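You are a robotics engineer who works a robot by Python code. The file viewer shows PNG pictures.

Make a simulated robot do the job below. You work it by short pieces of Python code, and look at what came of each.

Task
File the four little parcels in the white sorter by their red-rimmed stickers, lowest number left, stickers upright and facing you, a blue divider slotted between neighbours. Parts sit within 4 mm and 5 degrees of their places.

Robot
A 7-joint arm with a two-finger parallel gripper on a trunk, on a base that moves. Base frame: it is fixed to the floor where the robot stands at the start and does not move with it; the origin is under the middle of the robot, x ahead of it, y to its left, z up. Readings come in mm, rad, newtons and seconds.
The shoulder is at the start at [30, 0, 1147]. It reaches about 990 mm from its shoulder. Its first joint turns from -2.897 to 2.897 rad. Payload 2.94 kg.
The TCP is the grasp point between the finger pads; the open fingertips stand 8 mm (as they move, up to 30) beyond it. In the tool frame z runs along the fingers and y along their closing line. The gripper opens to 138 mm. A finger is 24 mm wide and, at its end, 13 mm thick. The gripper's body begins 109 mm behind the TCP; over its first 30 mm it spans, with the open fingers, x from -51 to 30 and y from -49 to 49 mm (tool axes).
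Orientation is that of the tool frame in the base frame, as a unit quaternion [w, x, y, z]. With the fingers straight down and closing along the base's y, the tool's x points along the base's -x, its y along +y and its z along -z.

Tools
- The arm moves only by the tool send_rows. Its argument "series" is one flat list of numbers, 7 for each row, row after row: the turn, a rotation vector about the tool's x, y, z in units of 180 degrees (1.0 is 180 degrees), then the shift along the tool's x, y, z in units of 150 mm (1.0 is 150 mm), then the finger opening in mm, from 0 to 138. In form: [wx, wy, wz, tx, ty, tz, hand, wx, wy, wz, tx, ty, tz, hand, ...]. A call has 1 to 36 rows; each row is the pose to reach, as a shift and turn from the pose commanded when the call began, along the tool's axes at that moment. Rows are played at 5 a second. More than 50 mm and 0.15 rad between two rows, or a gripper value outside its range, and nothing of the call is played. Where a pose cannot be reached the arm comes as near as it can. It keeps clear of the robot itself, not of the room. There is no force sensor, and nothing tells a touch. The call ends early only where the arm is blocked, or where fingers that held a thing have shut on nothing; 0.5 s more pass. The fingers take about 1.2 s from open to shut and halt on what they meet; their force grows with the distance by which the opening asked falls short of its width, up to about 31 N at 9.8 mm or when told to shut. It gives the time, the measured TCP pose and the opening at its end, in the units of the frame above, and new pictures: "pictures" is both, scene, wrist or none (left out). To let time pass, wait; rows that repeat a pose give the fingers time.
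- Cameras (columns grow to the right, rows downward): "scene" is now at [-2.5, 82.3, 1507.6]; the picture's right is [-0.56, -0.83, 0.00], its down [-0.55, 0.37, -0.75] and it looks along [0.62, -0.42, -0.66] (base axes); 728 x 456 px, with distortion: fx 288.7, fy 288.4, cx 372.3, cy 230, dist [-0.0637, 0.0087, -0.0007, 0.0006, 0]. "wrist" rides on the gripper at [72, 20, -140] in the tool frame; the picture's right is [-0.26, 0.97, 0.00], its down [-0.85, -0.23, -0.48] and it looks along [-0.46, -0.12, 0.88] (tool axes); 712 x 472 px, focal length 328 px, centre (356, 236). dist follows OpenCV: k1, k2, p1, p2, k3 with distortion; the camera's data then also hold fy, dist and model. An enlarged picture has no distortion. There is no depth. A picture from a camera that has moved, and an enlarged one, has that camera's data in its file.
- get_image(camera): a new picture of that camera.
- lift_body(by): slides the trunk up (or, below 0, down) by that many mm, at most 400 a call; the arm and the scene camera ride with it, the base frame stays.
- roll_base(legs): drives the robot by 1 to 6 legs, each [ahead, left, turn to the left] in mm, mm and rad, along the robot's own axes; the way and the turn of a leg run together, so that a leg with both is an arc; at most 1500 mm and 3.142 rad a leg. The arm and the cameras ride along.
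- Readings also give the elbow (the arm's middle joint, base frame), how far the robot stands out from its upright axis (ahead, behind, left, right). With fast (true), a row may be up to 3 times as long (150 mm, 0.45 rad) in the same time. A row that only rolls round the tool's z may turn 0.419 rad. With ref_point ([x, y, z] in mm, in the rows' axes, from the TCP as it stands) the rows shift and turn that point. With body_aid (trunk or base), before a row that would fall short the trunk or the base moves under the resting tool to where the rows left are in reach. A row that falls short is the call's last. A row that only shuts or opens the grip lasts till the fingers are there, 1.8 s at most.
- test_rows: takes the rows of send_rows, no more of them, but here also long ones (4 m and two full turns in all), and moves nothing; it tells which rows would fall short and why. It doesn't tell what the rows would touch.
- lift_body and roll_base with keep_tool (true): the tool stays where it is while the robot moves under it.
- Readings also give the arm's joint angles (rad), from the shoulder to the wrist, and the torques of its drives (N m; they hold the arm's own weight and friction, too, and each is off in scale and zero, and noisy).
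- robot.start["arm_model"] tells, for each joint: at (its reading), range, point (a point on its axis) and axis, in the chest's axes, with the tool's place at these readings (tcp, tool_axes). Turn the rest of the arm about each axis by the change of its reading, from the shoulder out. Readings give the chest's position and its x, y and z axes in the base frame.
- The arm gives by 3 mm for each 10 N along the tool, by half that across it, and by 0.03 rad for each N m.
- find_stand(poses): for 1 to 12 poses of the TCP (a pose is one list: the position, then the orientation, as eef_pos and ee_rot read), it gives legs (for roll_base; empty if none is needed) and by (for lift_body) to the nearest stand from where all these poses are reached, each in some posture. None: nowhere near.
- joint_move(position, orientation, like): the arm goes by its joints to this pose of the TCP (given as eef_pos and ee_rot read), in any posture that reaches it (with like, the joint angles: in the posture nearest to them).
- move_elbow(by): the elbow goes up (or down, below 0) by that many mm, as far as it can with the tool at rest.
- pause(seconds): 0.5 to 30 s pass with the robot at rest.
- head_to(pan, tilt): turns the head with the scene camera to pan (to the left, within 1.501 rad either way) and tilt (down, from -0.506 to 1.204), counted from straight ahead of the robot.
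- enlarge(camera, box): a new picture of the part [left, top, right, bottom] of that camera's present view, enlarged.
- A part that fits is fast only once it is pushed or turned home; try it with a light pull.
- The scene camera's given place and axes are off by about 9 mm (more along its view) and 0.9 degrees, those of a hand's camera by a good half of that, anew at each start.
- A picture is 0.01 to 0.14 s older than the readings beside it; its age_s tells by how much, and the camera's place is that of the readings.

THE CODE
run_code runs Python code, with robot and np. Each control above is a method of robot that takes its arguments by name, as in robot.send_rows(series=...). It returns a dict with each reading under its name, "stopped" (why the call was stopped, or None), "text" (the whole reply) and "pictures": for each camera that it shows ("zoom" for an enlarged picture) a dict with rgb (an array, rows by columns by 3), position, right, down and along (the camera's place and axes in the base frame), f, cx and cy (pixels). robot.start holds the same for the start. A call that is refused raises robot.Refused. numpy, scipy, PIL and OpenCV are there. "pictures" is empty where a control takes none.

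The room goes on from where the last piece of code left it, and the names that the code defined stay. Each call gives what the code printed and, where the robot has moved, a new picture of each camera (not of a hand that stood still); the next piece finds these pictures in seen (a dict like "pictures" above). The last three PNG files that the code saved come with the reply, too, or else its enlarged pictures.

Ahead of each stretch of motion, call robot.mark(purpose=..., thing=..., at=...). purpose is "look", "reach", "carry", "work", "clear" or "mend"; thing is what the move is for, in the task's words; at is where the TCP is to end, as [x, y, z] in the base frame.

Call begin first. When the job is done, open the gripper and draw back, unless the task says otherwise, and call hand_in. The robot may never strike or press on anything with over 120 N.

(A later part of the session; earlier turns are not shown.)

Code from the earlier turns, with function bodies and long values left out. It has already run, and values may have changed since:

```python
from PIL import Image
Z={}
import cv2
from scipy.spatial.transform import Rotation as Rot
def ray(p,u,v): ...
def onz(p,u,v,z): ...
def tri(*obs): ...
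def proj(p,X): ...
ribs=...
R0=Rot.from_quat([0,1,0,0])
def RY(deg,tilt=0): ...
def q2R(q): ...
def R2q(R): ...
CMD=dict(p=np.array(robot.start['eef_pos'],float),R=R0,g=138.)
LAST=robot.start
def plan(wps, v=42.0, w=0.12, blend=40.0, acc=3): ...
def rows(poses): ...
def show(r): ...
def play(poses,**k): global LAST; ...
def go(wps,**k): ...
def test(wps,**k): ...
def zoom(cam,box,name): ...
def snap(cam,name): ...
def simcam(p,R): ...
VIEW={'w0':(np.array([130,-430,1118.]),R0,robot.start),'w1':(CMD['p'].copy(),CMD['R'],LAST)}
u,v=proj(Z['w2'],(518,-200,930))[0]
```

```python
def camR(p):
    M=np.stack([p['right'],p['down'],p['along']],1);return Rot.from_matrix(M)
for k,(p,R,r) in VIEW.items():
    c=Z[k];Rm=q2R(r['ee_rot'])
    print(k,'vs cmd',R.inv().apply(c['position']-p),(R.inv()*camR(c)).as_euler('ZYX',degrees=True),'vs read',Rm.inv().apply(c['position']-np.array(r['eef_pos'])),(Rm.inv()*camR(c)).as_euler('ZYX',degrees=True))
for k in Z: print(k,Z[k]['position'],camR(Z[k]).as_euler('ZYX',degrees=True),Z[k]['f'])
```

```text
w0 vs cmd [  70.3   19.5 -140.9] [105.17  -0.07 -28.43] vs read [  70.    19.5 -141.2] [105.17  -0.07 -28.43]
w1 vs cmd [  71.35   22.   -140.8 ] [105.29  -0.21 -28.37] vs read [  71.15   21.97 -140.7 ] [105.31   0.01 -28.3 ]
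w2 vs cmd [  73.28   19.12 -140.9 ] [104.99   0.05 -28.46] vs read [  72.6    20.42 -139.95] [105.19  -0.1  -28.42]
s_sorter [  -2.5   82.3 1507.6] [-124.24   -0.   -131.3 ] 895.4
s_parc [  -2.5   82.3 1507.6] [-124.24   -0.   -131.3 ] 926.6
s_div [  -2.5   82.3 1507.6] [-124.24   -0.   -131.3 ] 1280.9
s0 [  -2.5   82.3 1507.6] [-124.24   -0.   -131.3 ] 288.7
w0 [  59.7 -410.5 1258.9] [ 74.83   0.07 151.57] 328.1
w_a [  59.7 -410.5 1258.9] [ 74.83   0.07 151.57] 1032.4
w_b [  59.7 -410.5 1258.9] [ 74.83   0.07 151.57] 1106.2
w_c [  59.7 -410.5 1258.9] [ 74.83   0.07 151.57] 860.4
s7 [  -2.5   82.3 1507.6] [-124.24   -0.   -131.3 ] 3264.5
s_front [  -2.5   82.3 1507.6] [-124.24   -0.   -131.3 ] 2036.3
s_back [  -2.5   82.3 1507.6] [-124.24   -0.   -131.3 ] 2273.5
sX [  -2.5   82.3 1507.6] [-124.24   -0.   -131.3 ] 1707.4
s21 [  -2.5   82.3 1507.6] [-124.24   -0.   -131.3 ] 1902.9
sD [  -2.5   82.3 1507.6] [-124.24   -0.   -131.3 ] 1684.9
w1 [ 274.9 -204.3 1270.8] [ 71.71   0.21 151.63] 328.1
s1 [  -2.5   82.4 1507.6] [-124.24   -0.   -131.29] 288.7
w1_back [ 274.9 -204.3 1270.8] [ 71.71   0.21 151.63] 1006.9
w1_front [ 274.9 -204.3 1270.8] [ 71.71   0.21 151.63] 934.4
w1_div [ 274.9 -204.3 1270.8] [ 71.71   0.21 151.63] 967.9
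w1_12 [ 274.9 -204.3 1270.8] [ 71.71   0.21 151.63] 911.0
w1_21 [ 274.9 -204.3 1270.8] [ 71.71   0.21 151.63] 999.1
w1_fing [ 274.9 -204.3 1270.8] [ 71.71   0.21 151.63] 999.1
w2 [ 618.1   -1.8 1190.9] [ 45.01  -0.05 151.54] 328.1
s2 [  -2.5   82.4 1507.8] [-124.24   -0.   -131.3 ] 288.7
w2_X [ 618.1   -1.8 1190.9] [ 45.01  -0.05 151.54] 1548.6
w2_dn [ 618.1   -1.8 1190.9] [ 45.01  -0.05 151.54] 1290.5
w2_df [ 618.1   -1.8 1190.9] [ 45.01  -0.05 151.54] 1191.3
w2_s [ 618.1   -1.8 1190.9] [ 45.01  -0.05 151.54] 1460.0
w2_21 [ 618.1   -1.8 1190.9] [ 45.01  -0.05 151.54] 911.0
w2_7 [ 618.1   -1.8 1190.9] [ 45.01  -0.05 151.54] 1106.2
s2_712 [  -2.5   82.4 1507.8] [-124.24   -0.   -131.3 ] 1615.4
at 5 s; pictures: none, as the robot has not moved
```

```python
from scipy.optimize import least_squares
MP=np.array([72,20,-140.3]);MR=Rot.from_euler('ZYX',[105.15,0,-28.42],degrees=True)
def toolest(k):
    p,R,r=VIEW[k];c=Z[k];Rc=camR(c)*MR.inv();Rm=q2R(r['ee_rot'])
    Re=Rot.concatenate([R,Rm,Rc]).mean([1,1,1]);pc=c['position']-Re.apply(MP)
    return .35*p+.5*np.array(r['eef_pos'])+.15*pc,Re
def viewof(n):
    if n.startswith('s'):return 's0'
    if n in('w_a','w_b','w_c'):return 'w0'
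    return n.split('_')[0]
OBS={
'21f':[('w_b',336,351.5),('w1_21',370,183.5),('w2_21',76,199.5),('s21',456,260)],
'21b':[('w1_21',491,398),('w2_21',513,420.5),('w2_7',623.5,89),('s21',277,117)],
'7f':[('w1_21',182,410),('w2_7',268,258),('s7',254,139)],
'7b':[('w2_7',65.5,423.5),('s2_712',287,54)],
'4n':[('w1_fing',462.5,144),('sX',427,239.5)],
'sBR':[('w1_back',35,331),('w2_s',168,93),('s_back',676,24)],
'sBL':[('w1_back',657,202),('s_back',37,272)],
'sFR':[('w1_front',119,146),('s_sorter',536.5,209)],
'bFL':[('w1_div',632,264),('s_div',69,259),('w2',577.5,11)],
'bNR':[('w0',308,235),('w1',99,133),('s2',490,275)],
'21TL':[('s21',440,297),('w_b',349,312),('w1_21',395,146)],
'21TR':[('s21',481,278),('w_b',291,322),('w1_21',340,163)],
'21BR':[('s21',479,334),('w_b',259,252),('w1_21',343,111)],
'21BL':[('s21',439,356),('w_b',314,240),('w1_21',393,94)],
'7TL':[('s7',222,165),('w2_7',342,230)],'7TR':[('s7',265,208),('w2_7',274,192)],'7BR':[('s7',257,303),('w2_7',352,106)],'7BL':[('s7',217,259),('w2_7',413,142)],
'12BL':[('s2_712',509,346),('w_a',280,141),('w1_12',297,90)],
'12TR':[('s2_712',550,283),('w_a',222,218),('w1_12',206,146)],
}
def crops(items,fn,r=14,s=6,cols=6):
    T=[]
    for lab,n,u,v in items:
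        M=np.array([[s,0,(r-u)*s],[0,s,(r-v)*s]],float)
        t=cv2.warpAffine(np.ascontiguousarray(Z[n]['rgb']),M,(2*r*s,2*r*s),flags=cv2.INTER_CUBIC)
        t=np.clip(t.astype(float)*230/max(60,t.max()),0,255).astype(np.uint8)
        cv2.circle(t,(r*s,r*s),2,(0,255,0),-1);cv2.putText(t,lab+' '+n,(2,12),0,.4,(0,255,255),1);T.append(t)
    while len(T)%cols:T.append(T[0]*0)
    Image.fromarray(np.vstack([np.hstack(T[i:i+cols]) for i in range(0,len(T),cols)])).save(fn)
CAL={}
def camfor(n,cal=None):
    cal=cal or CAL;k=viewof(n);d={kk:vv for kk,vv in Z[n].items()}
    if k=='s0':
        R=camR(Z[n])*Rot.from_rotvec(cal['s'][3:]);p=Z[n]['position']+cal['s'][:3]
    else:
        if k not in TE:TE[k]=toolest(k)
        tp,tR=TE[k];e=cal.get(k,np.zeros(6));tR=Rot.from_rotvec(e[3:])*tR
        p=tp+e[:3]+tR.apply(MP+cal['m'][:3]);R=tR*MR*Rot.from_rotvec(cal['m'][3:])
    M=R.as_matrix();d.update(position=p,right=M[:,0],down=M[:,1],along=M[:,2]);return d
def toolcam(n,cal=None):
    cal=cal or CAL;d=dict(Z[n]);M=(MR*Rot.from_rotvec(cal['m'][3:])).as_matrix();d.update(position=MP+cal['m'][:3],right=M[:,0],down=M[:,1],along=M[:,2]);return d
TE={}
def BA(extra=None,x_extra=()):
    views=sorted({viewof(o[0]) for v in OBS.values() for o in v}-{'s0'});keys=['m','s']+views;names=list(OBS)
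    X0=np.array([tri(*[(Z[n],u,v) for n,u,v in OBS[k]])[0] for k in names])
    ims={o[0] for v in OBS.values() for o in v};nk=6*len(keys);ne=len(x_extra)
    def f(x,rep=False):
        cal={k:x[6*i:6*i+6] for i,k in enumerate(keys)};X=x[nk+ne:].reshape(-1,3);C={n:camfor(n,cal) for n in ims};r=[]
        for k,P in zip(names,X):
            e=[(proj(C[n],P)[0]-(u,v))/max(1.,Z[n]['f']/1400) for n,u,v in OBS[k]];r+=e
            if rep:print(k,P,np.array([np.linalg.norm(a) for a in e]))
        r+=[cal['m'][:3]/3,cal['m'][3:]/.006,cal['s'][:3]/6,cal['s'][3:]/.011]
        for k in views:r+=[cal[k][:3]/.5,cal[k][3:]/.0015]
        if extra:r+=[extra(cal,x[nk:nk+ne],rep)]
        return np.concatenate(r)
    s=least_squares(f,np.r_[np.zeros(nk),x_extra,X0.ravel()],x_scale='jac',loss='soft_l1',f_scale=2);f(s.x,True)
    CAL.update({k:s.x[6*i:6*i+6] for i,k in enumerate(keys)});sd_=np.sqrt(np.diag(np.linalg.inv(s.jac.T@s.jac)))
    for i,k in enumerate(keys):print(k,CAL[k][:3],np.degrees(CAL[k][3:]),'sd',sd_[6*i:6*i+3],np.degrees(sd_[6*i+3:6*i+6]))
    return dict(zip(names,s.x[nk+ne:].reshape(-1,3))),s.x[nk:nk+ne]
PT,_=BA()
crops([(k,)+o for k,v in OBS.items() for o in v],'c.png',r=12,s=5,cols=9)
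```

```text
21f [ 525.52 -292.58  957.64] [0.28 0.38 0.4  0.18]
21b [ 664.86 -280.68  957.34] [0.14 0.47 0.29 1.27]
7f [ 622.87 -417.22  961.11] [0.57 0.27 0.42]
7b [ 608.45 -554.31  960.77] [0.04 0.1 ]
4n [ 360.64 -199.59  988.11] [0.04 0.07]
sBR [ 476.58 -113.34  934.96] [0.41 0.21 0.37]
sBL [493.2   93.96 936.59] [0.07 0.1 ]
sFR [305.02 -99.96 936.84] [0.23 0.55]
bFL [726.92 150.79 861.54] [0.27 0.35 0.27]
bNR [ 250.89 -532.22  854.56] [0.06 0.41 1.1 ]
21TL [ 521.6  -280.92  943.73] [0.51 0.69 0.92]
21TR [ 523.26 -305.04  942.81] [0.49 0.11 0.34]
21BR [ 523.36 -304.95  906.73] [0.73 1.04 0.48]
21BL [ 520.9  -280.6   907.54] [0.3  1.11 0.83]
7TL [ 634.57 -415.05  945.45] [0.02 0.01]
7TR [ 611.27 -414.11  944.58] [0.69 0.28]
7BR [ 611.55 -413.31  908.45] [0.09 0.04]
7BL [ 634.78 -414.82  908.84] [1.39 0.54]
12BL [ 368.88 -510.28  917.72] [0.7  1.15 0.6 ]
12TR [ 371.47 -534.81  950.32] [0.24 3.37 2.66]
m [0.4  1.19 1.94] [-0.33 -0.23  0.33] sd [2.31 2.41 3.04] [0.23 0.16 0.16]
s [-6.22 -2.81  8.95] [ 0.05  0.17 -0.57] sd [3.47 3.5  4.06] [0.29 0.16 0.17]
w0 [ 0.16  0.15 -0.  ] [ 0.06 -0.07 -0.04] sd [0.5  0.48 0.48] [0.09 0.09 0.08]
w1 [-0.19 -0.24 -0.06] [-0.03  0.07  0.01] sd [0.48 0.45 0.45] [0.07 0.08 0.07]
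w2 [0.07 0.11 0.01] [-0.04  0.    0.01] sd [0.5  0.49 0.48] [0.08 0.08 0.07]
at 5 s; pictures: c.png
```

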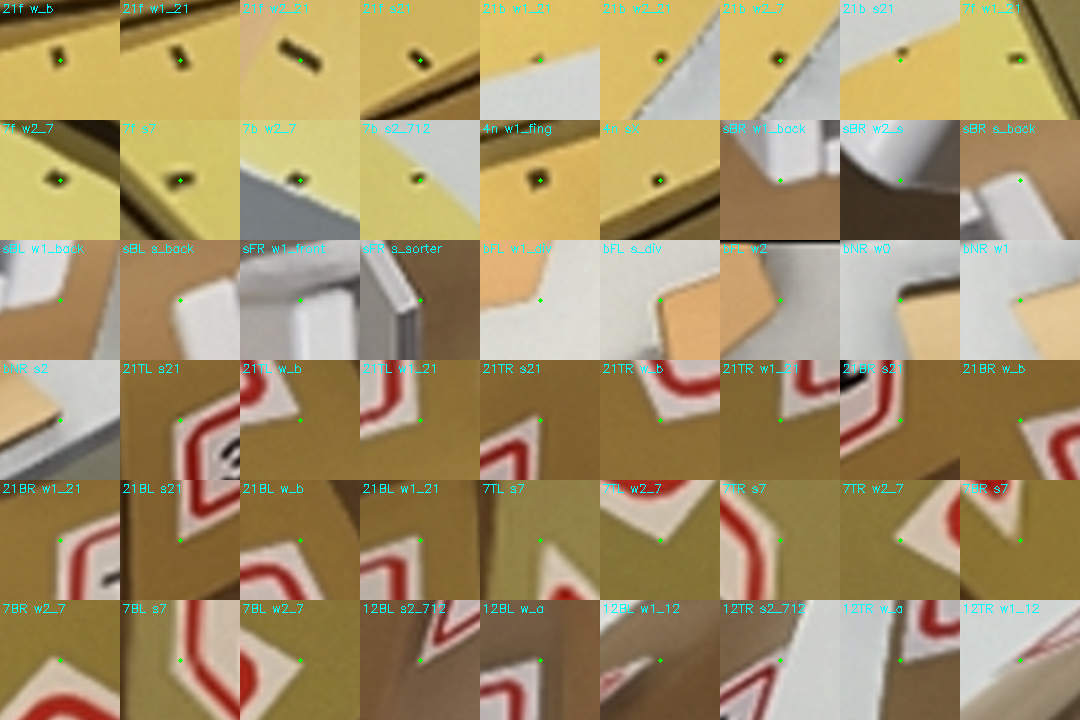

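```python
zoom('wrist',[260,188,350,328],'w2_fl');zoom('wrist',[370,166,450,306],'w2_fr');zoom('wrist',[170,250,540,460],'w2_fb')
```

```text
at 5 s; pictures: 037_zoom.png, 038_zoom.png, 039_zoom.png
```

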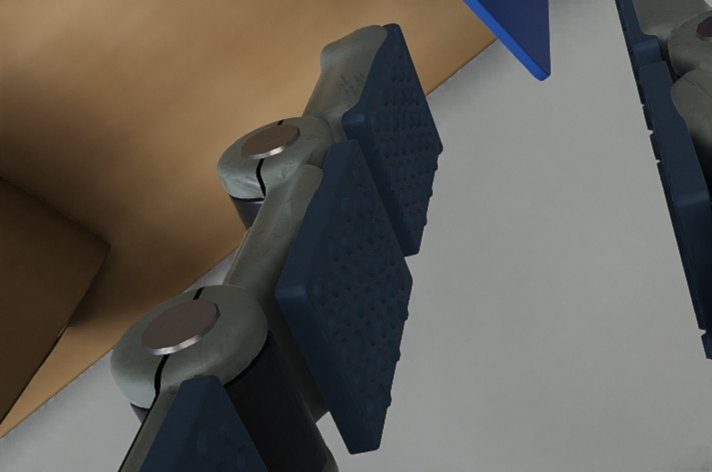

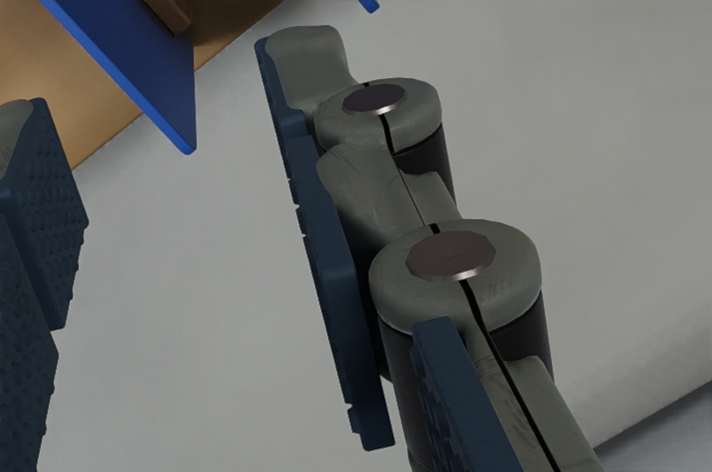

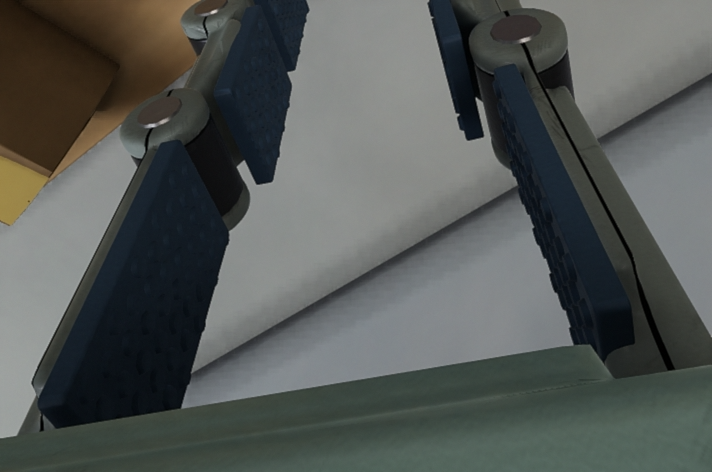

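```python
FP=[ # left obs, right obs, known |y|
(('w2_fl',270.5,140),('w2_fr',374,97),None),(('w2_fl',180,325),('w2_fr',451,253),None),
(('w2_fl',398,24),('w2_fr',253,40),17.3),(('w2_fl',443,148),None,17.3),(('w2_fl',379,452),('w2_fr',364,452),17.3),
(('w0',152,283),('w_c',345,80),None),(('w0',79,362),('w_c',604,226),None),
(('w0',217,236),('w_c',142,36),69.2),(('w0',236.5,273),('w_c',150,161),69.2)]
OBS['12TR']=OBS['12TR'][:2];OBS['21b'][3]=('s21',277.3,115.5)
def extra(cal,x,rep):
    r=[];X=x.reshape(-1,3)
    for (l,rt,y),P in zip(FP,X):
        e=[]
        for o,sg in((l,-1),(rt,1)):
            if o:e+=list((proj(toolcam(o[0],cal),P*[1,sg,1])[0]-o[1:])/max(1,Z[o[0]]['f']/600))
        if y:e+=[(P[1]-y)/.4]
        if rep:print('F',P,np.array(e))
        r+=e
    r+=[(X[2,0]+X[3,0])/.4,(X[2,2]-X[3,2])/.4,(X[7,0]+X[8,0])/.4,(X[7,2]-X[8,2])/.4,(X[2,0]-X[7,0])/.4,(X[0,0]-X[5,0])/.3,(X[1,0]-X[6,0])/.3,(X[2,0]-X[3,0]-23.5)/1.5,(X[7,2]-8)/1.5]
    z=lambda k:tri(*[(camfor(n,cal),u,v) for n,u,v in OBS[k]])[0][2]
    r+=[(z('bFL')-z('bNR'))/1.5,(z('sBR')-z('sBL'))/.7,(z('sBR')-z('sFR'))/.9]
    if rep:print(np.array(r[-12:]))
    return np.array(r)
xe=np.array([[12,28,0],[12,28,-30],[12,17,25],[-12,17,25],[-12,17,-25],[12,80,-15],[12,80,-45],[12,69,8],[-12,69,8]],float).ravel()
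PT,xe=BA(extra,xe)
```

```text
21f [ 527.13 -294.13  957.97] [0.34 0.1  0.24 0.35]
21b [ 666.38 -282.44  957.61] [0.67 0.51 0.34 0.89]
7f [ 624.2  -418.57  961.94] [0.29 0.15 0.15]
7b [ 609.63 -555.17  962.23] [0.11 0.27]
4n [ 362.47 -201.01  988.38] [0.06 0.1 ]
sBR [ 478.37 -115.21  934.48] [0.16 0.2  0.65]
sBL [495.88  92.44 934.17] [0.17 0.25]
sFR [ 307.25 -101.72  936.11] [0.12 0.28]
bFL [729.88 149.01 858.49] [0.45 0.18 0.48]
bNR [ 252.84 -533.19  856.59] [0.16 0.24 0.87]
21TL [ 523.24 -282.53  944.  ] [0.38 0.86 1.02]
21TR [ 524.82 -306.6   943.24] [0.47 0.18 0.21]
21BR [ 524.9  -306.66  907.26] [0.63 0.76 0.35]
21BL [ 522.5  -282.36  907.91] [0.19 0.83 0.71]
7TL [ 635.88 -416.25  946.44] [0.05 0.02]
7TR [ 612.63 -415.34  945.55] [0.7  0.28]
7BR [ 612.88 -414.76  909.41] [0.03 0.01]
7BL [ 636.07 -416.23  909.84] [1.27 0.51]
12BL [ 370.43 -511.21  919.42] [1.42 1.01 0.47]
12TR [ 373.09 -535.75  953.26] [1.19 0.68]
F [13.26 30.95 -6.96] [-0.22 -0.32 -0.06  0.28]
F [ 13.04  32.07 -46.71] [-0.15 -0.26 -0.02  0.23]
F [11.97 17.32 28.92] [ 0.29 -0.83  0.63  0.69  0.06]
F [-11.85  17.37  28.96] [0.19 0.16 0.18]
F [-11.1   19.37 -43.86] [-0.1  -0.74 -0.78  0.96  5.18]
F [ 13.29  82.66 -28.39] [ 0.23 -0.1   0.11  0.06]
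F [ 13.07  83.5  -68.27] [ 0.3   0.72 -0.01 -0.28]
F [12.02 69.19  7.86] [-0.79 -0.33 -0.2   0.28 -0.01]
F [-12.12  69.05   7.81] [ 0.74  0.35  0.39 -0.54 -0.37]
[ 0.31 -0.08 -0.23  0.13 -0.14 -0.12 -0.1   0.21 -0.09  2.61  0.32 -1.96]
m [-2.02  1.15  2.7 ] [-0.43 -0.41  0.28] sd [0.53 0.38 1.49] [0.15 0.1  0.06]
s [-3.19 -2.01  9.08] [ 0.07  0.34 -0.79] sd [1.81 2.01 2.89] [0.2  0.14 0.09]
w0 [0.34 0.17 0.17] [ 0.02 -0.09  0.01] sd [0.52 0.47 0.49] [0.08 0.09 0.07]
w1 [-0.54 -0.28 -0.14] [-0.07  0.11 -0.01] sd [0.53 0.42 0.44] [0.07 0.09 0.07]
w2 [ 0.18  0.12 -0.08] [-0.02 -0.01 -0.04] sd [0.49 0.47 0.47] [0.07 0.08 0.07]
at 5 s; pictures: none, as the robot has not moved
```

```python
import io,contextlib
from scipy.ndimage import map_coordinates,gaussian_filter
from scipy.spatial import ConvexHull
FP[4]=FP[4][:2]+(None,)
with contextlib.redirect_stdout(io.StringIO()): PT,xe=BA(extra,xe)
print({k:(v[:3],np.degrees(v[3:])) for k,v in CAL.items() if k in 'ms'},xe.reshape(-1,3)[2],[PT[k] for k in('bFL','bNR','sBR','sBL','sFR')])
def boxc(cx,cy,z0,L,W,H,yaw,roll=0,pitch=0):
    c=np.array([[sx*L/2,sy*W/2,sz*H] for sx in(-1,1) for sy in(-1,1) for sz in(0,1)])
    return Rot.from_euler('ZYX',[yaw,pitch,roll],degrees=True).apply(c)+[cx,cy,z0]
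def blue(n):
    a=Z[n]['rgb'].astype(float);return gaussian_filter(np.clip(a[...,2]-a[...,0],-30,255),.7)
def silh(C,cam,img,rad,ns=24,minstep=12):
    uv=proj(cam,C);h=ConvexHull(uv).vertices;out=[];cen=uv.mean(0)
    for i,j in zip(h,np.roll(h,-1)):
        if np.linalg.norm(C[i]-C[j])<15:continue
        d=uv[j]-uv[i];nrm=np.array([d[1],-d[0]])/np.linalg.norm(d)
        if nrm@(uv[i]-cen)<0:nrm=-nrm
        for t in np.linspace(.1,.9,ns):
            q=proj(cam,C[i]+(C[j]-C[i])*t)[0]
            if not(rad+2<q[0]<img.shape[1]-rad-2 and rad+2<q[1]<img.shape[0]-rad-2):continue
            s=np.arange(-rad,rad+.01,.25);pr=map_coordinates(img,[q[1]+s*nrm[1],q[0]+s*nrm[0]],order=1);g=-np.gradient(gaussian_filter(pr,2));k=g.argmax()
            if 0<k<len(s)-1 and g[k]*4*2.5>minstep:out.append((i,j,t,q+s[k]*nrm,nrm))
    return out
def fitboxes(model,x0,ims,chan=blue,rads=(12,6,3),prior=None,camf=None,fn=None):
    camf=camf or camfor;x=np.array(x0,float);C={n:camf(n) for n in ims};I={n:chan(n) for n in ims}
    for rad in rads:
        M=[]
        for b,c in enumerate(model(x)):
            for n in ims:
                o=silh(c,C[n],I[n],rad)
                if o:M.append((b,n)+tuple(np.array(a) for a in zip(*o)))
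        def f(x):
            B=model(x);r=[((proj(C[n],B[b][i]+(B[b][j]-B[b][i])*t[:,None])-q)*nr).sum(1) for b,n,i,j,t,q,nr in M]
            if prior:r.append(prior(x))
            return np.concatenate(r)
        s=least_squares(f,x,loss='cauchy',f_scale=rad/3);x=s.x
    print('n',len(s.fun),'med',np.median(np.abs(s.fun)))
    if fn:overlay(model(x),ims,fn,camf)
    return x
def overlay(B,ims,fn,camf=None,pts=None):
    camf=camf or camfor;T=[]
    for n in ims:
        t=np.ascontiguousarray(Z[n]['rgb']).copy();cam=camf(n)
        for c in B:
            uv=np.clip(proj(cam,c),-5000,5000)
            for i in range(8):
                for k in(1,2,4):
                    if not i&k:cv2.line(t,tuple((uv[i]*16).astype(int)),tuple((uv[i|k]*16).astype(int)),(255,60,0),1,cv2.LINE_AA,4)
        if pts is not None:
            for q in np.clip(proj(cam,pts),-5000,5000):cv2.circle(t,tuple((q*16).astype(int)),24,(0,200,0),-1,cv2.LINE_AA,4)
        o=np.zeros((472,728,3),np.uint8);o[:t.shape[0],:t.shape[1]]=t;T.append(o)
    if len(T)==1:Image.fromarray(T[0]).save(fn);return
    if len(T)%2:T.append(T[0]*0)
    Image.fromarray(np.vstack([np.hstack(T[i:i+2]) for i in range(0,len(T),2)])).save(fn)
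for a,b in [((('w1_div',261,168),('w2_dn',76,146),('sD',515,224)),(('w1_div',253,447),('w2_df',176,441),('sD',414,30))),((('w1_div',406,141),('sD',396,269)),(('w1_div',375,428),('w2_df',375,288),('sD',308,63))),((('w1_div',558,110),('sD',272,314)),(('w1_div',500,408),('w2_df',603,112),('sD',196,97)))]:
    print([tri(*[(camfor(n),u,v) for n,u,v in o]) for o in(a,b)])
```

```text
{'m': (array([-1.88,  1.44,  2.62]), array([-0.47, -0.46,  0.27])), 's': (array([-3.39, -1.53,  8.7 ]), array([ 0.12,  0.36, -0.8 ]))} [11.97 17.35 29.06] [array([729.85, 148.82, 858.58]), array([ 252.81, -533.23,  856.99]), array([ 478.35, -115.21,  934.58]), array([495.84,  92.35, 934.2 ]), array([ 307.23, -101.73,  936.19])]
[(array([541.45, -66.47, 941.68]), array([0.92, 0.4 , 1.01])), (array([702.38, -79.78, 940.77]), array([0.68, 0.98, 0.32]))]
[(array([546.7 , -11.49, 940.42]), array([0.44, 0.44])), (array([707.63, -24.83, 940.1 ]), array([0.72, 0.92, 0.29]))]
[(array([550.34,  43.26, 940.84]), array([0.74, 0.74])), (array([712.97,  30.36, 939.43]), array([0.65, 0.71, 0.14]))]
at 5 s; pictures: none, as the robot has not moved
```

```python
def dmodel(x): return [boxc(x[4+4*i],x[5+4*i],x[0],x[1],x[2],x[3],x[6+4*i],x[7+4*i]) for i in range(3)]
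xd=fitboxes(dmodel,[858,163,3,83, 622,-73,-4.7,0, 627,-18,-4.7,0, 631.6,36.8,-4.7,0],['w1_div','w2_dn','w2_df','sD'],fn='d.png')
print(xd[:4],xd[4:].reshape(3,4))
rb_w=[(595,175),(557,184),(521,192),(485,199),(449,206),(413,215),(377,223),(342,230),(307,238),(273,245),(239,253),(205,260),(171,267),(138,274),(105,281),(72,289)]
rf_w=[(678,3),(640,14),(603,23),(565,34),(527,45),(489,54),(452,64),(415,74),(378,84),(342,93),(306,103),(271,113),(236,122),(201,132),(166,141)]
rf_s=[(102,302),(142,283),(181,264),(218,246),(257,227),(294,208),(330,191),(367,173),(403,155),(439,137),(473,120),(508,104),(541,87),(574,71),(606,55),(639,39),(671,23)]
crops([(str(i),'w1_back')+p for i,p in enumerate(rb_w)]+[(str(i),'s_back')+p for i,p in enumerate(ribs[:16])]+[(str(i),'w1_front')+p for i,p in enumerate(rf_w)]+[(str(i),'s_front')+p for i,p in enumerate(rf_s)],'c.png',r=18,s=4,cols=8)
print(np.array([np.r_[tri((camfor('w1_back'),*a),(camfor('s_back'),*b))] for a,b in zip(rb_w,ribs)]))
print(np.array([np.r_[tri((camfor('w1_front'),*a),(camfor('s_front'),*b))] for a,b in zip(rf_w,rf_s)]))
```

```text
n 709 med 0.388720358679769
[859.68 162.94   2.89  81.54] [[621.79 -73.14  -4.74  -0.1 ]
 [626.31 -18.16  -4.82   0.09]
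 [631.59  36.87  -4.95   0.08]]
[[488.65  84.34 918.76   0.35   0.35]
 [488.19  72.35 918.3    0.27   0.27]
 [487.3   60.59 918.17   0.15   0.15]
 [486.02  48.52 918.53   0.3    0.3 ]
 [484.71  36.44 918.66   0.32   0.32]
 [484.48  24.7  918.08   0.21   0.21]
 [483.9   12.78 917.67   0.25   0.25]
 [482.81   0.88 917.52   0.23   0.23]
 [481.93 -11.28 917.6    0.17   0.17]
 [480.51 -23.37 917.98   0.04   0.04]
 [479.93 -35.18 917.67   0.04   0.04]
 [478.58 -47.42 918.3    0.04   0.04]
 [477.63 -59.38 917.92   0.03   0.03]
 [476.6  -71.27 918.14   0.04   0.04]
 [475.92 -83.01 917.67   0.08   0.08]
 [475.15 -95.18 917.8    0.03   0.03]]
[[330.49  97.84 883.44   0.72   0.72]
 [329.49  85.87 883.61   0.44   0.44]
 [328.12  73.88 884.28   0.41   0.41]
 [327.39  62.34 883.81   0.37   0.37]
 [326.41  50.09 884.02   0.17   0.17]
 [325.22  37.99 884.34   0.44   0.44]
 [324.26  26.32 883.98   0.41   0.41]
 [323.17  14.17 884.18   0.33   0.33]
 [322.18   2.05 884.28   0.35   0.35]
 [320.9  -10.15 884.96   0.36   0.36]
 [320.06 -21.97 884.76   0.42   0.42]
 [319.01 -33.88 884.7    0.11   0.11]
 [317.99 -45.71 884.97   0.27   0.27]
 [317.16 -57.57 884.63   0.22   0.22]
 [316.2  -69.4  884.41   0.42   0.42]]
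at 5 s; pictures: d.png, c.png
```

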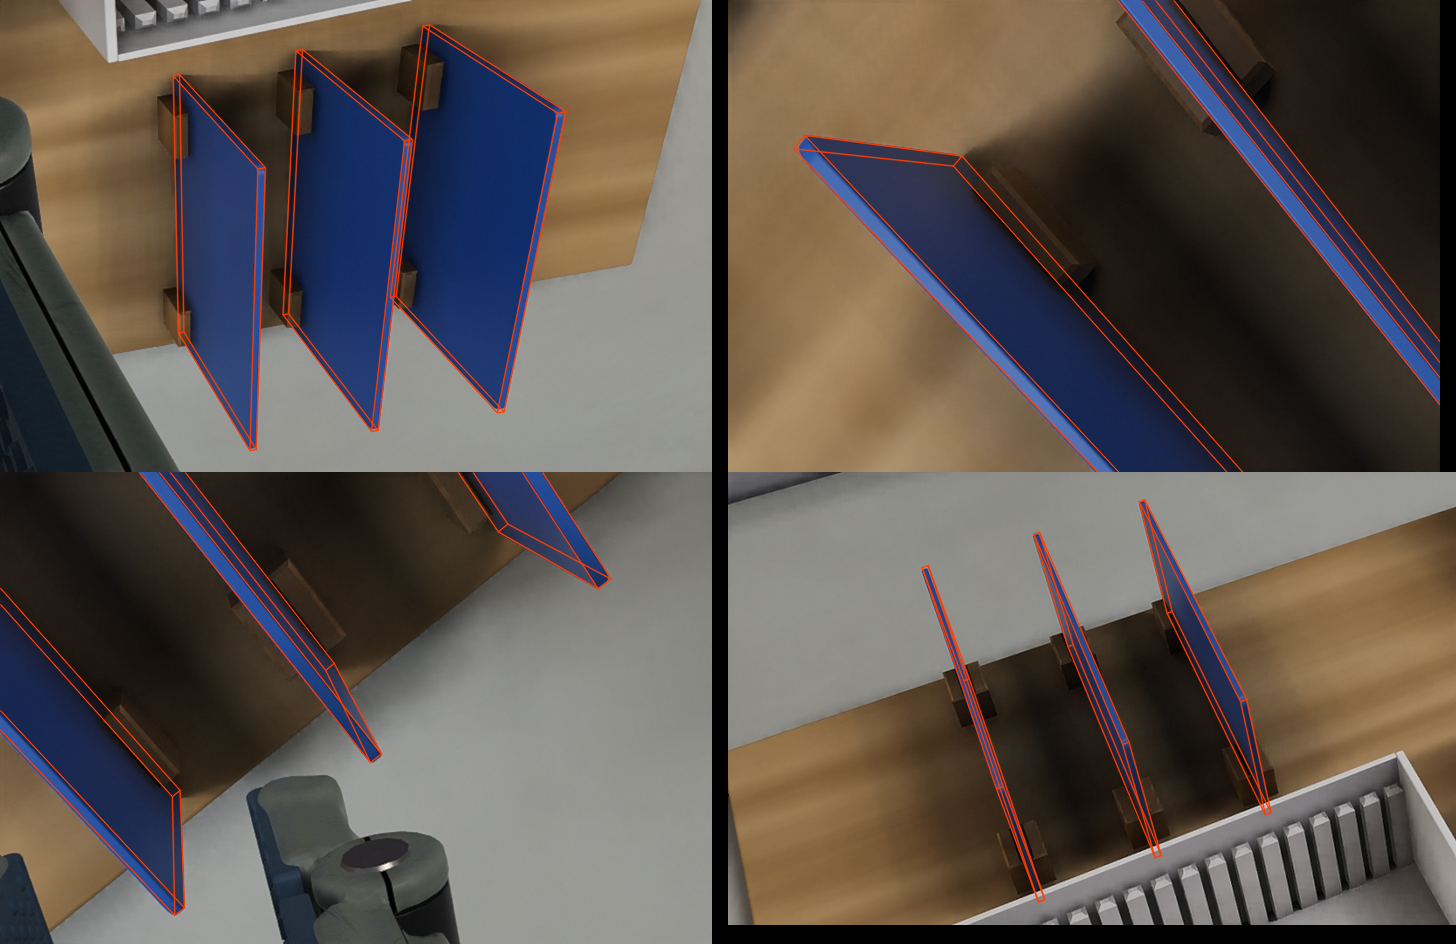

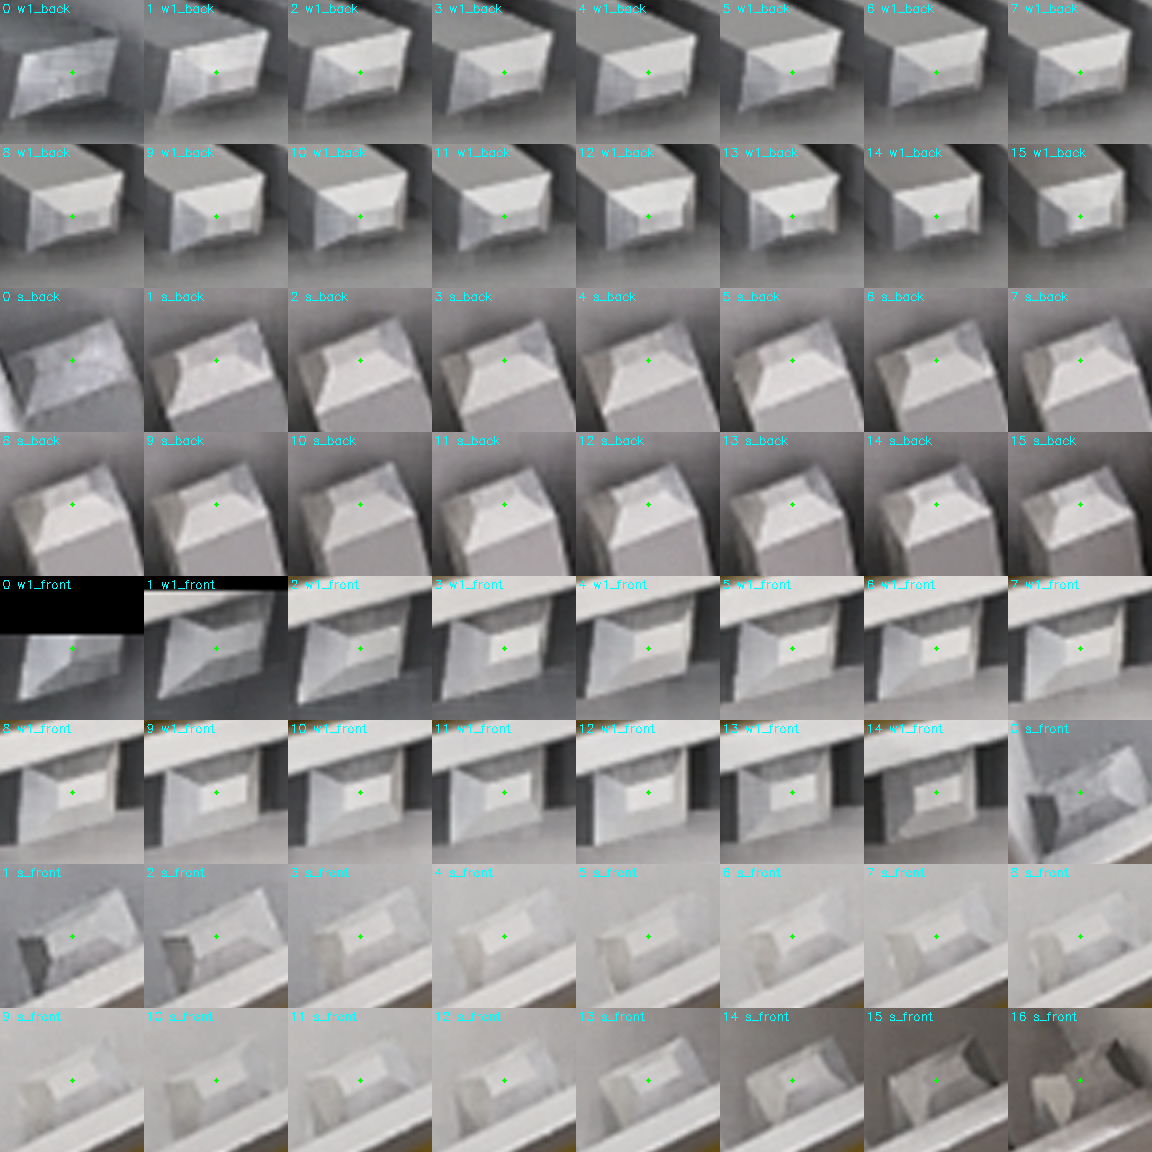

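```python
def T(*o): 
    X,e=tri(*[(camfor(n),u,v) for n,u,v in o]);return np.r_[X,e.max()]
def OZ(n,u,v,z): return onz(camfor(n),u,v,z)
print('21',T(('w_b',391,332),('w1_21',425,159),('w2_21',101,139)),T(('w_b',275,353),('w1_21',313,193),('s21',501,244)),T(('w1_21',539,383),('w2_21',544,384),('s21',237,135)),T(('w1_21',444,409),('w2_21',487,455),('s21',316,100)),'bot',OZ('w1_21',324,67,859),OZ('w1_21',420,31,859),sep='\n')
print('7',T(('w2_7',347,289),('s7',210,105)),T(('w2_7',197,207),('s7',292,186)),T(('w2_7',136,452),('s2_712',268,37)),T(('w2_7',-1,387),('s2_712',311,73)),'bot',OZ('s7',195,357,859),OZ('s7',275,447,859),sep='\n')
print('12',T(('w1_12',205,168),('s2_712',533,260),('w_a',279,257)),T(('w1_12',155,190),('s2_712',563,240),('w_a',217,272)),T(('w1_12',444,424),('s2_712',323,128)),T(('w1_12',394,442),('s2_712',355,110)),'bot',OZ('w_a',236,70,859),OZ('w_a',289,58,859),OZ('w1_12',529,256,859),sep='\n')
print('4',T(('w1_fing',399,154),('sX',465,228)),T(('w1_fing',528,119),('sX',391,262)),OZ('sX',222,50,988),OZ('sX',294,27,988),'bot',OZ('w1_fing',383,62,859),OZ('w1_fing',478,36,859),OZ('w2_X',553,60,859),OZ('w2_X',467,185,859),sep='\n')
B=np.array([tri((camfor('w1_back'),a[0]+2.2,a[1]+.3),(camfor('s_back'),b[0],b[1]-1))[0] for a,b in zip(rb_w,ribs)])
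F=np.array([tri((camfor('w1_front'),a[0]+2.2,a[1]-.3),(camfor('s_front'),b[0],b[1]-1))[0] for a,b in zip(rf_w,rf_s)])
def f(x):
    R=Rot.from_euler('z',x[2],degrees=True)
    return np.r_[(R.apply([[x[3],(8-i)*12,x[4]] for i in range(len(B))])+[x[0],x[1],0]-B).ravel(),(R.apply([[-x[3],(8-i)*12,x[5]] for i in range(len(F))])+[x[0],x[1],0]-F).ravel()]
xs=least_squares(f,[400,0,-5,80,918,884]).x;print(xs)
def S(a,b,z): return Rot.from_euler('z',xs[2],degrees=True).apply([a,b,0])+[xs[0],xs[1],z]
def Si(P): return Rot.from_euler('z',-xs[2],degrees=True).apply(np.array(P)[...,:3]-[xs[0],xs[1],0])
print([Si(PT[k]) for k in('sBR','sBL','sFR')],'floor',Si(T(('w1_back',498,126),('s_back',112,415))))
```

```text
21
[ 524.09 -270.51  955.69    0.42]
[ 526.3  -318.31  956.08    0.83]
[ 664.59 -259.03  957.24    1.51]
[ 668.72 -305.7   956.39    0.18]
bot
[ 530.35 -320.56  859.  ]
[ 525.26 -269.4   859.  ]
7
[ 648.38 -420.17  959.94    0.01]
[ 599.47 -414.19  960.93    0.64]
[ 633.57 -560.52  960.89    0.06]
[ 586.1  -554.42  961.17    0.74]
bot
[ 652.58 -422.51  859.  ]
[ 602.13 -417.21  859.  ]
12
[ 370.46 -509.74  982.19    0.55]
[ 373.16 -535.77  981.57    0.77]
[ 520.11 -500.54  980.21    0.23]
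[ 522.05 -527.13  981.61    0.16]
bot
[ 374.87 -537.11  859.  ]
[ 374.54 -509.7   859.  ]
[ 519.69 -504.99  859.  ]
4
[ 360.25 -218.91  986.4     0.14]
[ 361.08 -181.9   988.38    0.4 ]
[ 507.57 -188.71  988.  ]
[ 503.07 -224.65  988.  ]
bot
[ 360.38 -220.48  859.  ]
[ 362.74 -181.96  859.  ]
[ 506.58 -191.09  859.  ]
[ 505.36 -227.7   859.  ]
[401.59  -4.54  -4.81  79.77 919.22 885.32]
[array([  85.77, -103.85,  934.58]), array([ 85.8 , 104.44, 934.2 ]), array([ -85.88, -104.76,  936.19])] floor [ 76.87 100.85 865.46]
at 5 s; pictures: none, as the robot has not moved
```

```python
def view(k):
    snap('wrist',k);VIEW[k]=(CMD['p'].copy(),CMD['R'],LAST)
YS=xs[2]
robot.mark(purpose='reach',thing='blue divider',at=[621.8,-73.1,945])
go([((621.8,-73.1,1000),RY(YS),26),((621.8,-73.1,945),RY(YS),20,22)],blend=25)
view('w3');zoom('wrist',[200,0,500,200],'w3_a')
overlay(dmodel(xd),['w3','w3_a'],'d.png')
```

```text
t 7.5 pos [622.9, -73.4, 945.9] ypr [-5.04 -0.12 -0.22] open 21.4 stopped None 
  cmd [621.8 -73.1 945. ] q [-0.052, 0.815, -0.284, 1.328, 0.236, 1.028, -0.18] elbow [315.5, 5.4, 1367.3] 
  tau [0.58, -26.76, 0.36, -8.7, -0.09, -0.1, 0.09] chest [0.9, -0.1, 1146.3]
at 7 s; pictures: scene, wrist, d.png
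```

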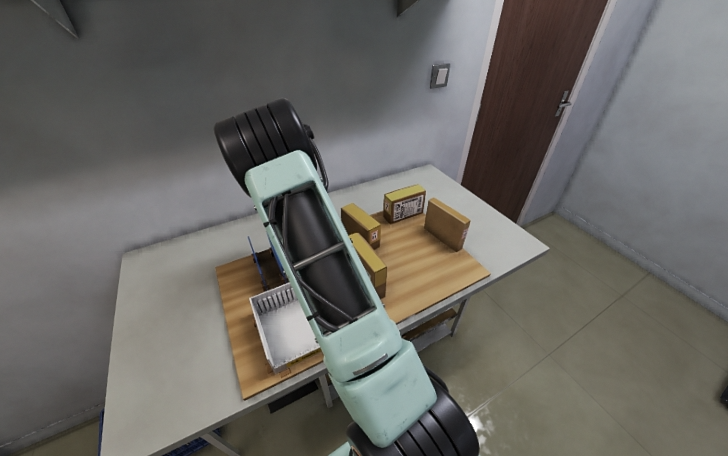

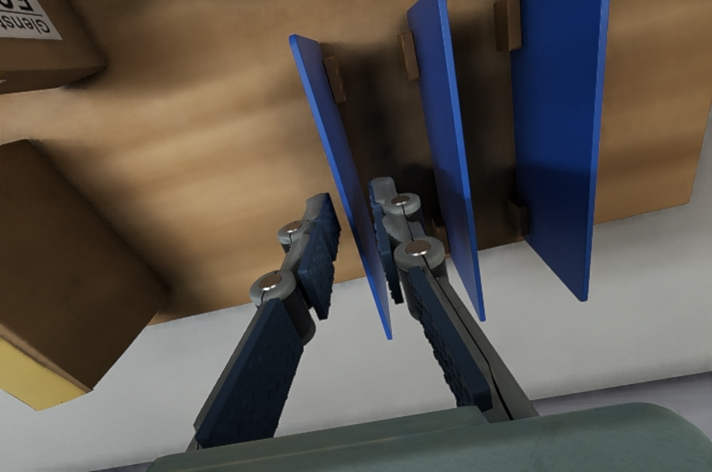

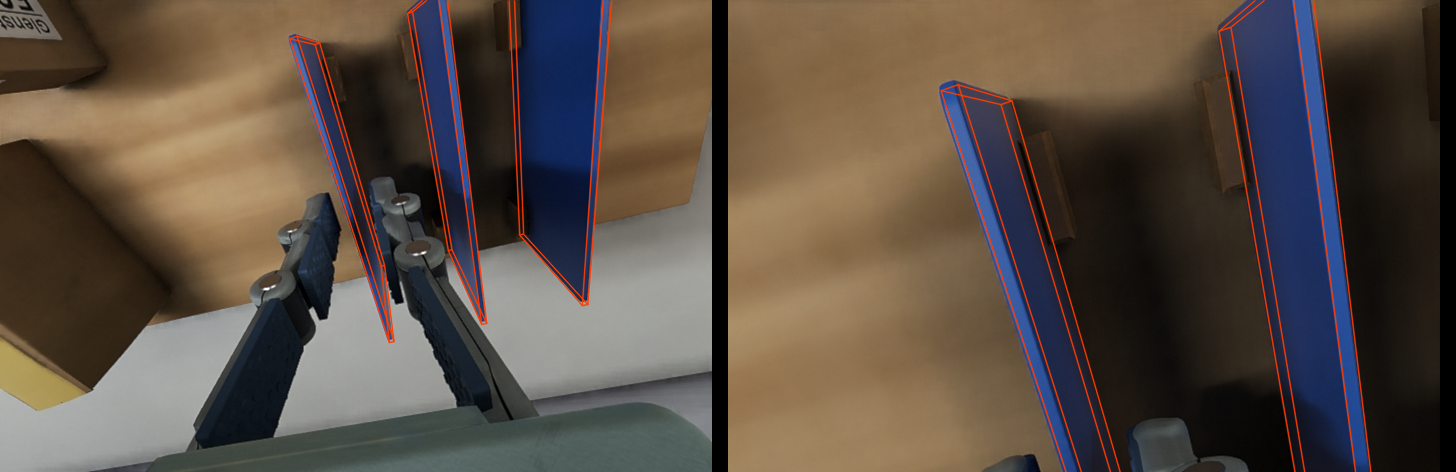

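```python
zoom('wrist',[340,170,640,370],'w3_b')
print(fitboxes(lambda x:[c+x for c in dmodel(xd)],[0,0,0],['w3','w3_a','w3_b'],rads=(6,3)))
def grip(g): return play([(CMD['p'].copy(),CMD['R'],g)])
grip(0)
tg=S(-1,-42,1027)
robot.mark(purpose='carry',thing='blue divider',at=[float(v) for v in S(0,-42,949)])
go([((621.8,-73.1,985),RY(YS),0,25),((621.8,-73.1,1045),RY(YS),0),(S(0,-42,1045),RY(YS),0),(tg,RY(YS),0,15)],blend=25)
view('w4');zoom('wrist',[210,0,450,160],'w4_a');zoom('wrist',[230,190,560,400],'w4_b')
RIB=np.array([S(s*xs[3],(8-i)*12,z) for s,z in((1,xs[4]),(-1,xs[5])) for i in range(17)])
overlay([],['w4_a','w4_b'],'d.png',pts=RIB)
```

```text
n 412 med 0.4724686763945555
[-0.78 -0.31  0.18]
t 8.2 pos [622.9, -73.4, 945.6] ypr [-4.59 -0.12 -0.22] open 3.0 stopped None 
  cmd [621.8 -73.1 945. ] q [-0.051, 0.815, -0.283, 1.328, 0.234, 1.026, -0.188] elbow [315.5, 5.4, 1367.3] 
  tau [0.61, -27.67, -0.04, -8.88, -0.12, -0.04, 0.11] chest [1.0, -0.1, 1146.3]
t 10.9 pos [398.0, -48.1, 1027.9] ypr [-5.04  0.    0.  ] open 3.0 stopped None 
  cmd [ 397.07  -46.3  1027.  ] q [-0.209, 0.141, -0.36, 2.135, 0.065, 0.876, -0.099] elbow [113.8, 5.2, 1498.7] 
  tau [1.4, -14.18, 1.44, -7.82, -0.03, -0.01, -0.06] chest [1.0, -0.1, 1145.8]
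at 11 s; pictures: scene, wrist, d.png
```

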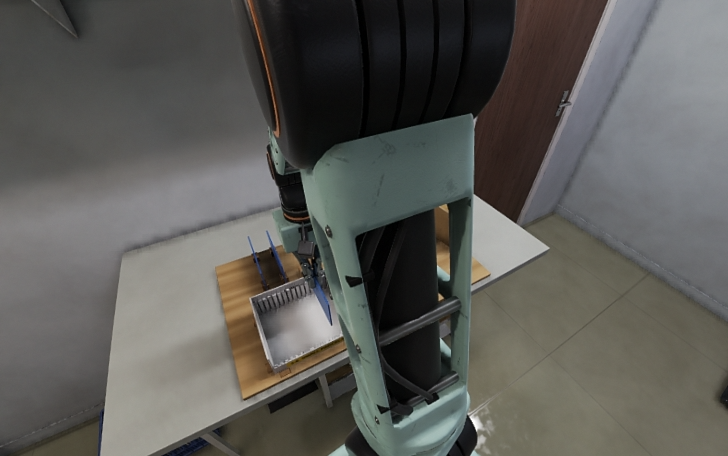

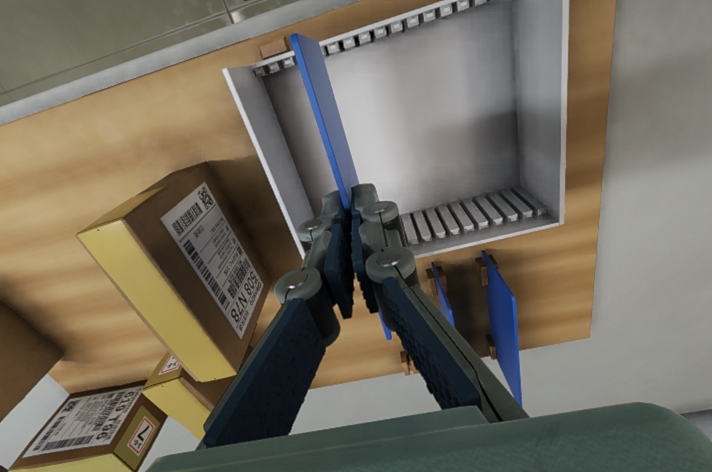

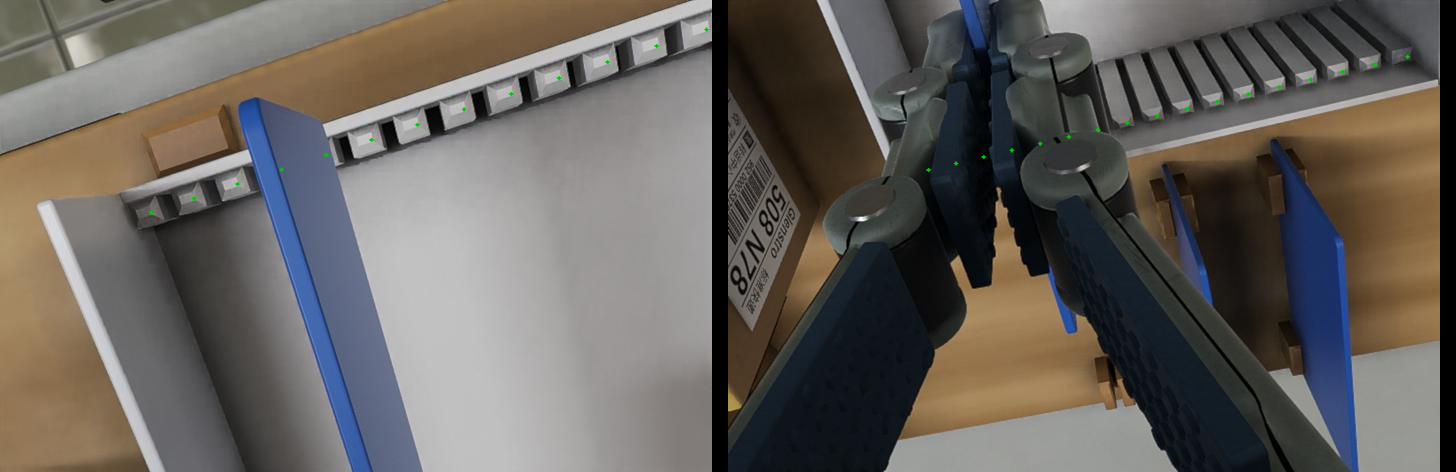

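```python
zoom('scene',[280,268,350,332],'s4');zoom('wrist',[395,165,575,265],'w4_c');zoom('wrist',[310,0,480,70],'w4_d')
```

```text
at 11 s; pictures: 051_zoom.png, 052_zoom.png, 053_zoom.png
```

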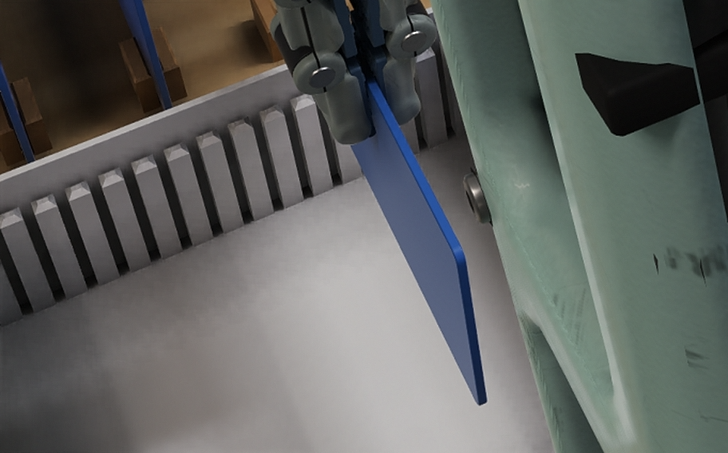

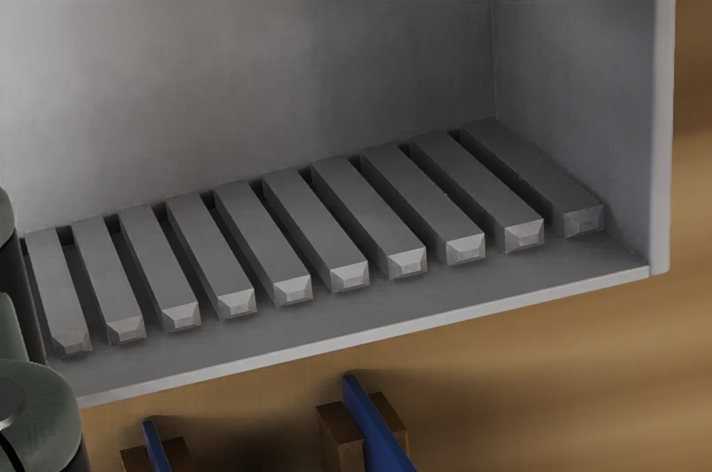

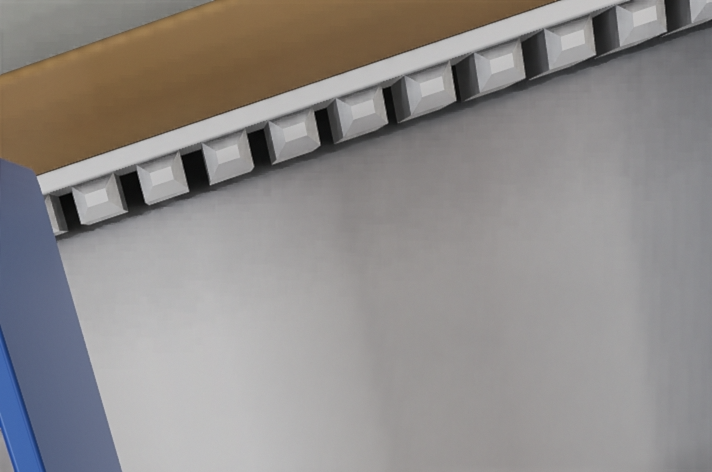

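```python
RO=[] # (image, side, index, u, v, sigma)
def addribs(n,side,i0,step,pts,sg=1.5):
    for k,(u,v) in enumerate(pts):RO.append((n,side,i0+step*k,u,v,sg))
addribs('w1_back',1,0,1,[(a+2.2,b+.3) for a,b in rb_w],3);addribs('s_back',1,0,1,[(a,b-1) for a,b in ribs],4)
addribs('w1_front',-1,0,1,[(a+2.2,b-.3) for a,b in rf_w],3);addribs('s_front',-1,0,1,[(a,b-1) for a,b in rf_s],4)
addribs('w4_c',1,0,1,[(588,225),(528,239),(469,253),(411,267),(353,281),(295,295),(239,308),(183,322),(128,335),(74,348)])
addribs('w4_d',-1,11,-1,[(97,198),(162,176),(228,154),(294,131),(361,109),(431,86),(501,62),(572,39),(644,15)])
addribs('w4_a',-1,15,-1,[(190,197),(233,183)])
OBS['sBL'].append(('w4_c',668,271));OBS['sFR'].append(('w4_a',37,202));OBS['sBR'].append(('w4_b',160,153)) if False else None
def ribP(x,side,i): return Rot.from_euler('z',x[2],degrees=True).apply(np.stack([side*x[3],(8-i)*12.,np.where(side>0,x[4],x[5])],1))+[x[0],x[1],0]
def extra2(cal,x,rep):
    r=[extra(cal,x[:27],False)]
    for n in sorted({o[0] for o in RO}):
        A=np.array([o[1:] for o in RO if o[0]==n]);e=proj(camfor(n,cal),ribP(x[27:],A[:,0],A[:,1]))-A[:,2:4]
        if rep:print(n,e.mean(0),e.std(0))
        r.append((e/A[:,4:5]).ravel())
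    return np.concatenate(r)
PT,xx=BA(extra2,np.r_[xe,xs]);xe=xx[:27];xs=xx[27:];print(xs,xe[6:9])
def tool(k):
    if k not in TE:TE[k]=toolest(k)
    e=CAL.get(k,np.zeros(6));return TE[k][0]+e[:3],Rot.from_rotvec(e[3:])*TE[k][1]
def held(k,ims):
    tp,tR=tool(k)
    m=lambda x:[(tR*R0.inv()).apply(boxc(x[0],x[1],x[2],163,2.9,-81.6,x[3],x[4],x[5]))+tp]
    x=fitboxes(m,[0,0,-4,0,0,0],ims,rads=(10,5,3),prior=lambda x:np.array([x[1]/.3,(x[2]+4.2)/.3,x[3]/.1,x[4]/.1,x[5]/.2]),fn='d.png')
    C=Si(m(x)[0]);print('in hand',x,'\ntool in sorter',Si(tp),(tR*R0.inv()).as_euler('ZYX',degrees=True),'cmd',Si(CMD['p']),'\nbottom front',C[[1,3]].mean(0),'bottom back',C[[5,7]].mean(0));return x
held('w4',['w4','w4_a','w4_b','s4'])
print('back wall inner top',Si(OZ('w4_c',649,265,PT['sBL'][2])),Si(OZ('w4_c',78,398,PT['sBL'][2])),'outer',Si(OZ('w4_c',649,277,PT['sBL'][2])))
for z in (884,888):print('front wall',Si(OZ('w4_d',46,194,z)),Si(OZ('w4_d',38,176,z)))
```

```text
21f [ 526.9  -294.66  958.03] [0.21 0.07 0.13 0.25]
21b [ 666.4  -282.97  957.56] [0.68 0.49 0.31 0.81]
7f [ 624.13 -419.24  962.06] [0.22 0.11 0.09]
7b [ 609.54 -555.66  962.64] [0.08 0.2 ]
4n [ 361.93 -201.43  988.65] [0.26 0.46]
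sBR [ 478.05 -115.55  934.34] [0.23 0.06 0.41]
sBL [495.23  91.85 934.18] [0.77 0.47 0.5 ]
sFR [ 306.78 -101.56  934.55] [0.51 1.82 0.8 ]
bFL [729.96 148.92 858.05] [0.46 0.1  0.58]
bNR [ 252.35 -533.33  857.55] [0.16 0.26 0.92]
21TL [ 522.93 -283.05  944.1 ] [0.44 0.85 1.07]
21TR [ 524.5  -307.12  943.38] [0.41 0.14 0.21]
21BR [ 524.59 -307.2   907.39] [0.7  0.76 0.33]
21BL [ 522.21 -282.91  908.  ] [0.24 0.79 0.64]
7TL [ 635.83 -416.78  946.63] [0.01 0.01]
7TR [ 612.55 -415.9   945.74] [0.69 0.28]
7BR [ 612.77 -415.26  909.63] [0.06 0.03]
7BL [ 635.97 -416.72  910.05] [1.33 0.53]
12BL [ 369.84 -511.42  920.15] [1.27 1.08 0.47]
12TR [ 372.55 -535.9   953.88] [1.19 0.68]
s_back [-0.76 -0.97] [0.57 0.34]
s_front [0.9  0.59] [0.62 0.42]
w1_back [0.34 0.96] [0.4  0.81]
w1_front [-0.46 -0.15] [1.32 0.75]
w4_a [-1.98  0.55] [0.24 0.21]
w4_c [-0.1  -0.42] [0.34 0.41]
w4_d [0.41 0.07] [0.6  0.55]
m [-2.05  1.47  2.61] [-0.42 -0.48  0.27] sd [0.51 0.34 1.48] [0.14 0.09 0.06]
s [-4.71 -2.84  8.9 ] [ 0.12  0.28 -0.81] sd [1.63 1.78 2.41] [0.18 0.12 0.08]
w0 [0.37 0.06 0.23] [ 0.01 -0.11 -0.  ] sd [0.52 0.46 0.49] [0.08 0.09 0.07]
w1 [-1.   -0.71  0.09] [-0.05  0.07  0.01] sd [0.53 0.44 0.4 ] [0.07 0.08 0.06]
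w2 [ 0.21 -0.06 -0.06] [-0.03 -0.02 -0.03] sd [0.46 0.43 0.45] [0.07 0.08 0.07]
w4 [ 0.18  0.75 -0.32] [0.02 0.04 0.01] sd [0.4  0.44 0.41] [0.08 0.08 0.06]
[401.2   -4.98  -4.7   80.1  919.25 885.12] [11.96 17.35 29.11]
n 156 med 0.14616441744349487
in hand [-1.75 -0.22 -4.21 -0.02 -0.13  0.11] 
tool in sorter [   0.08  -41.59 1027.34] [-4.98  0.07 -0.01] cmd [  -0.73  -41.53 1027.  ] 
bottom front [-83.43 -41.57 941.78] bottom back [ 79.57 -42.42 941.27]
back wall inner top [ 83.31 100.49 934.18] [ 83.4  -13.99 934.18] outer [ 86.09 100.52 934.18]
front wall [-83.07 -44.6  884.  ] [-86.06 -45.07 884.  ]
front wall [-82.88 -44.24 888.  ] [-85.83 -44.71 888.  ]
at 11 s; pictures: d.png
```

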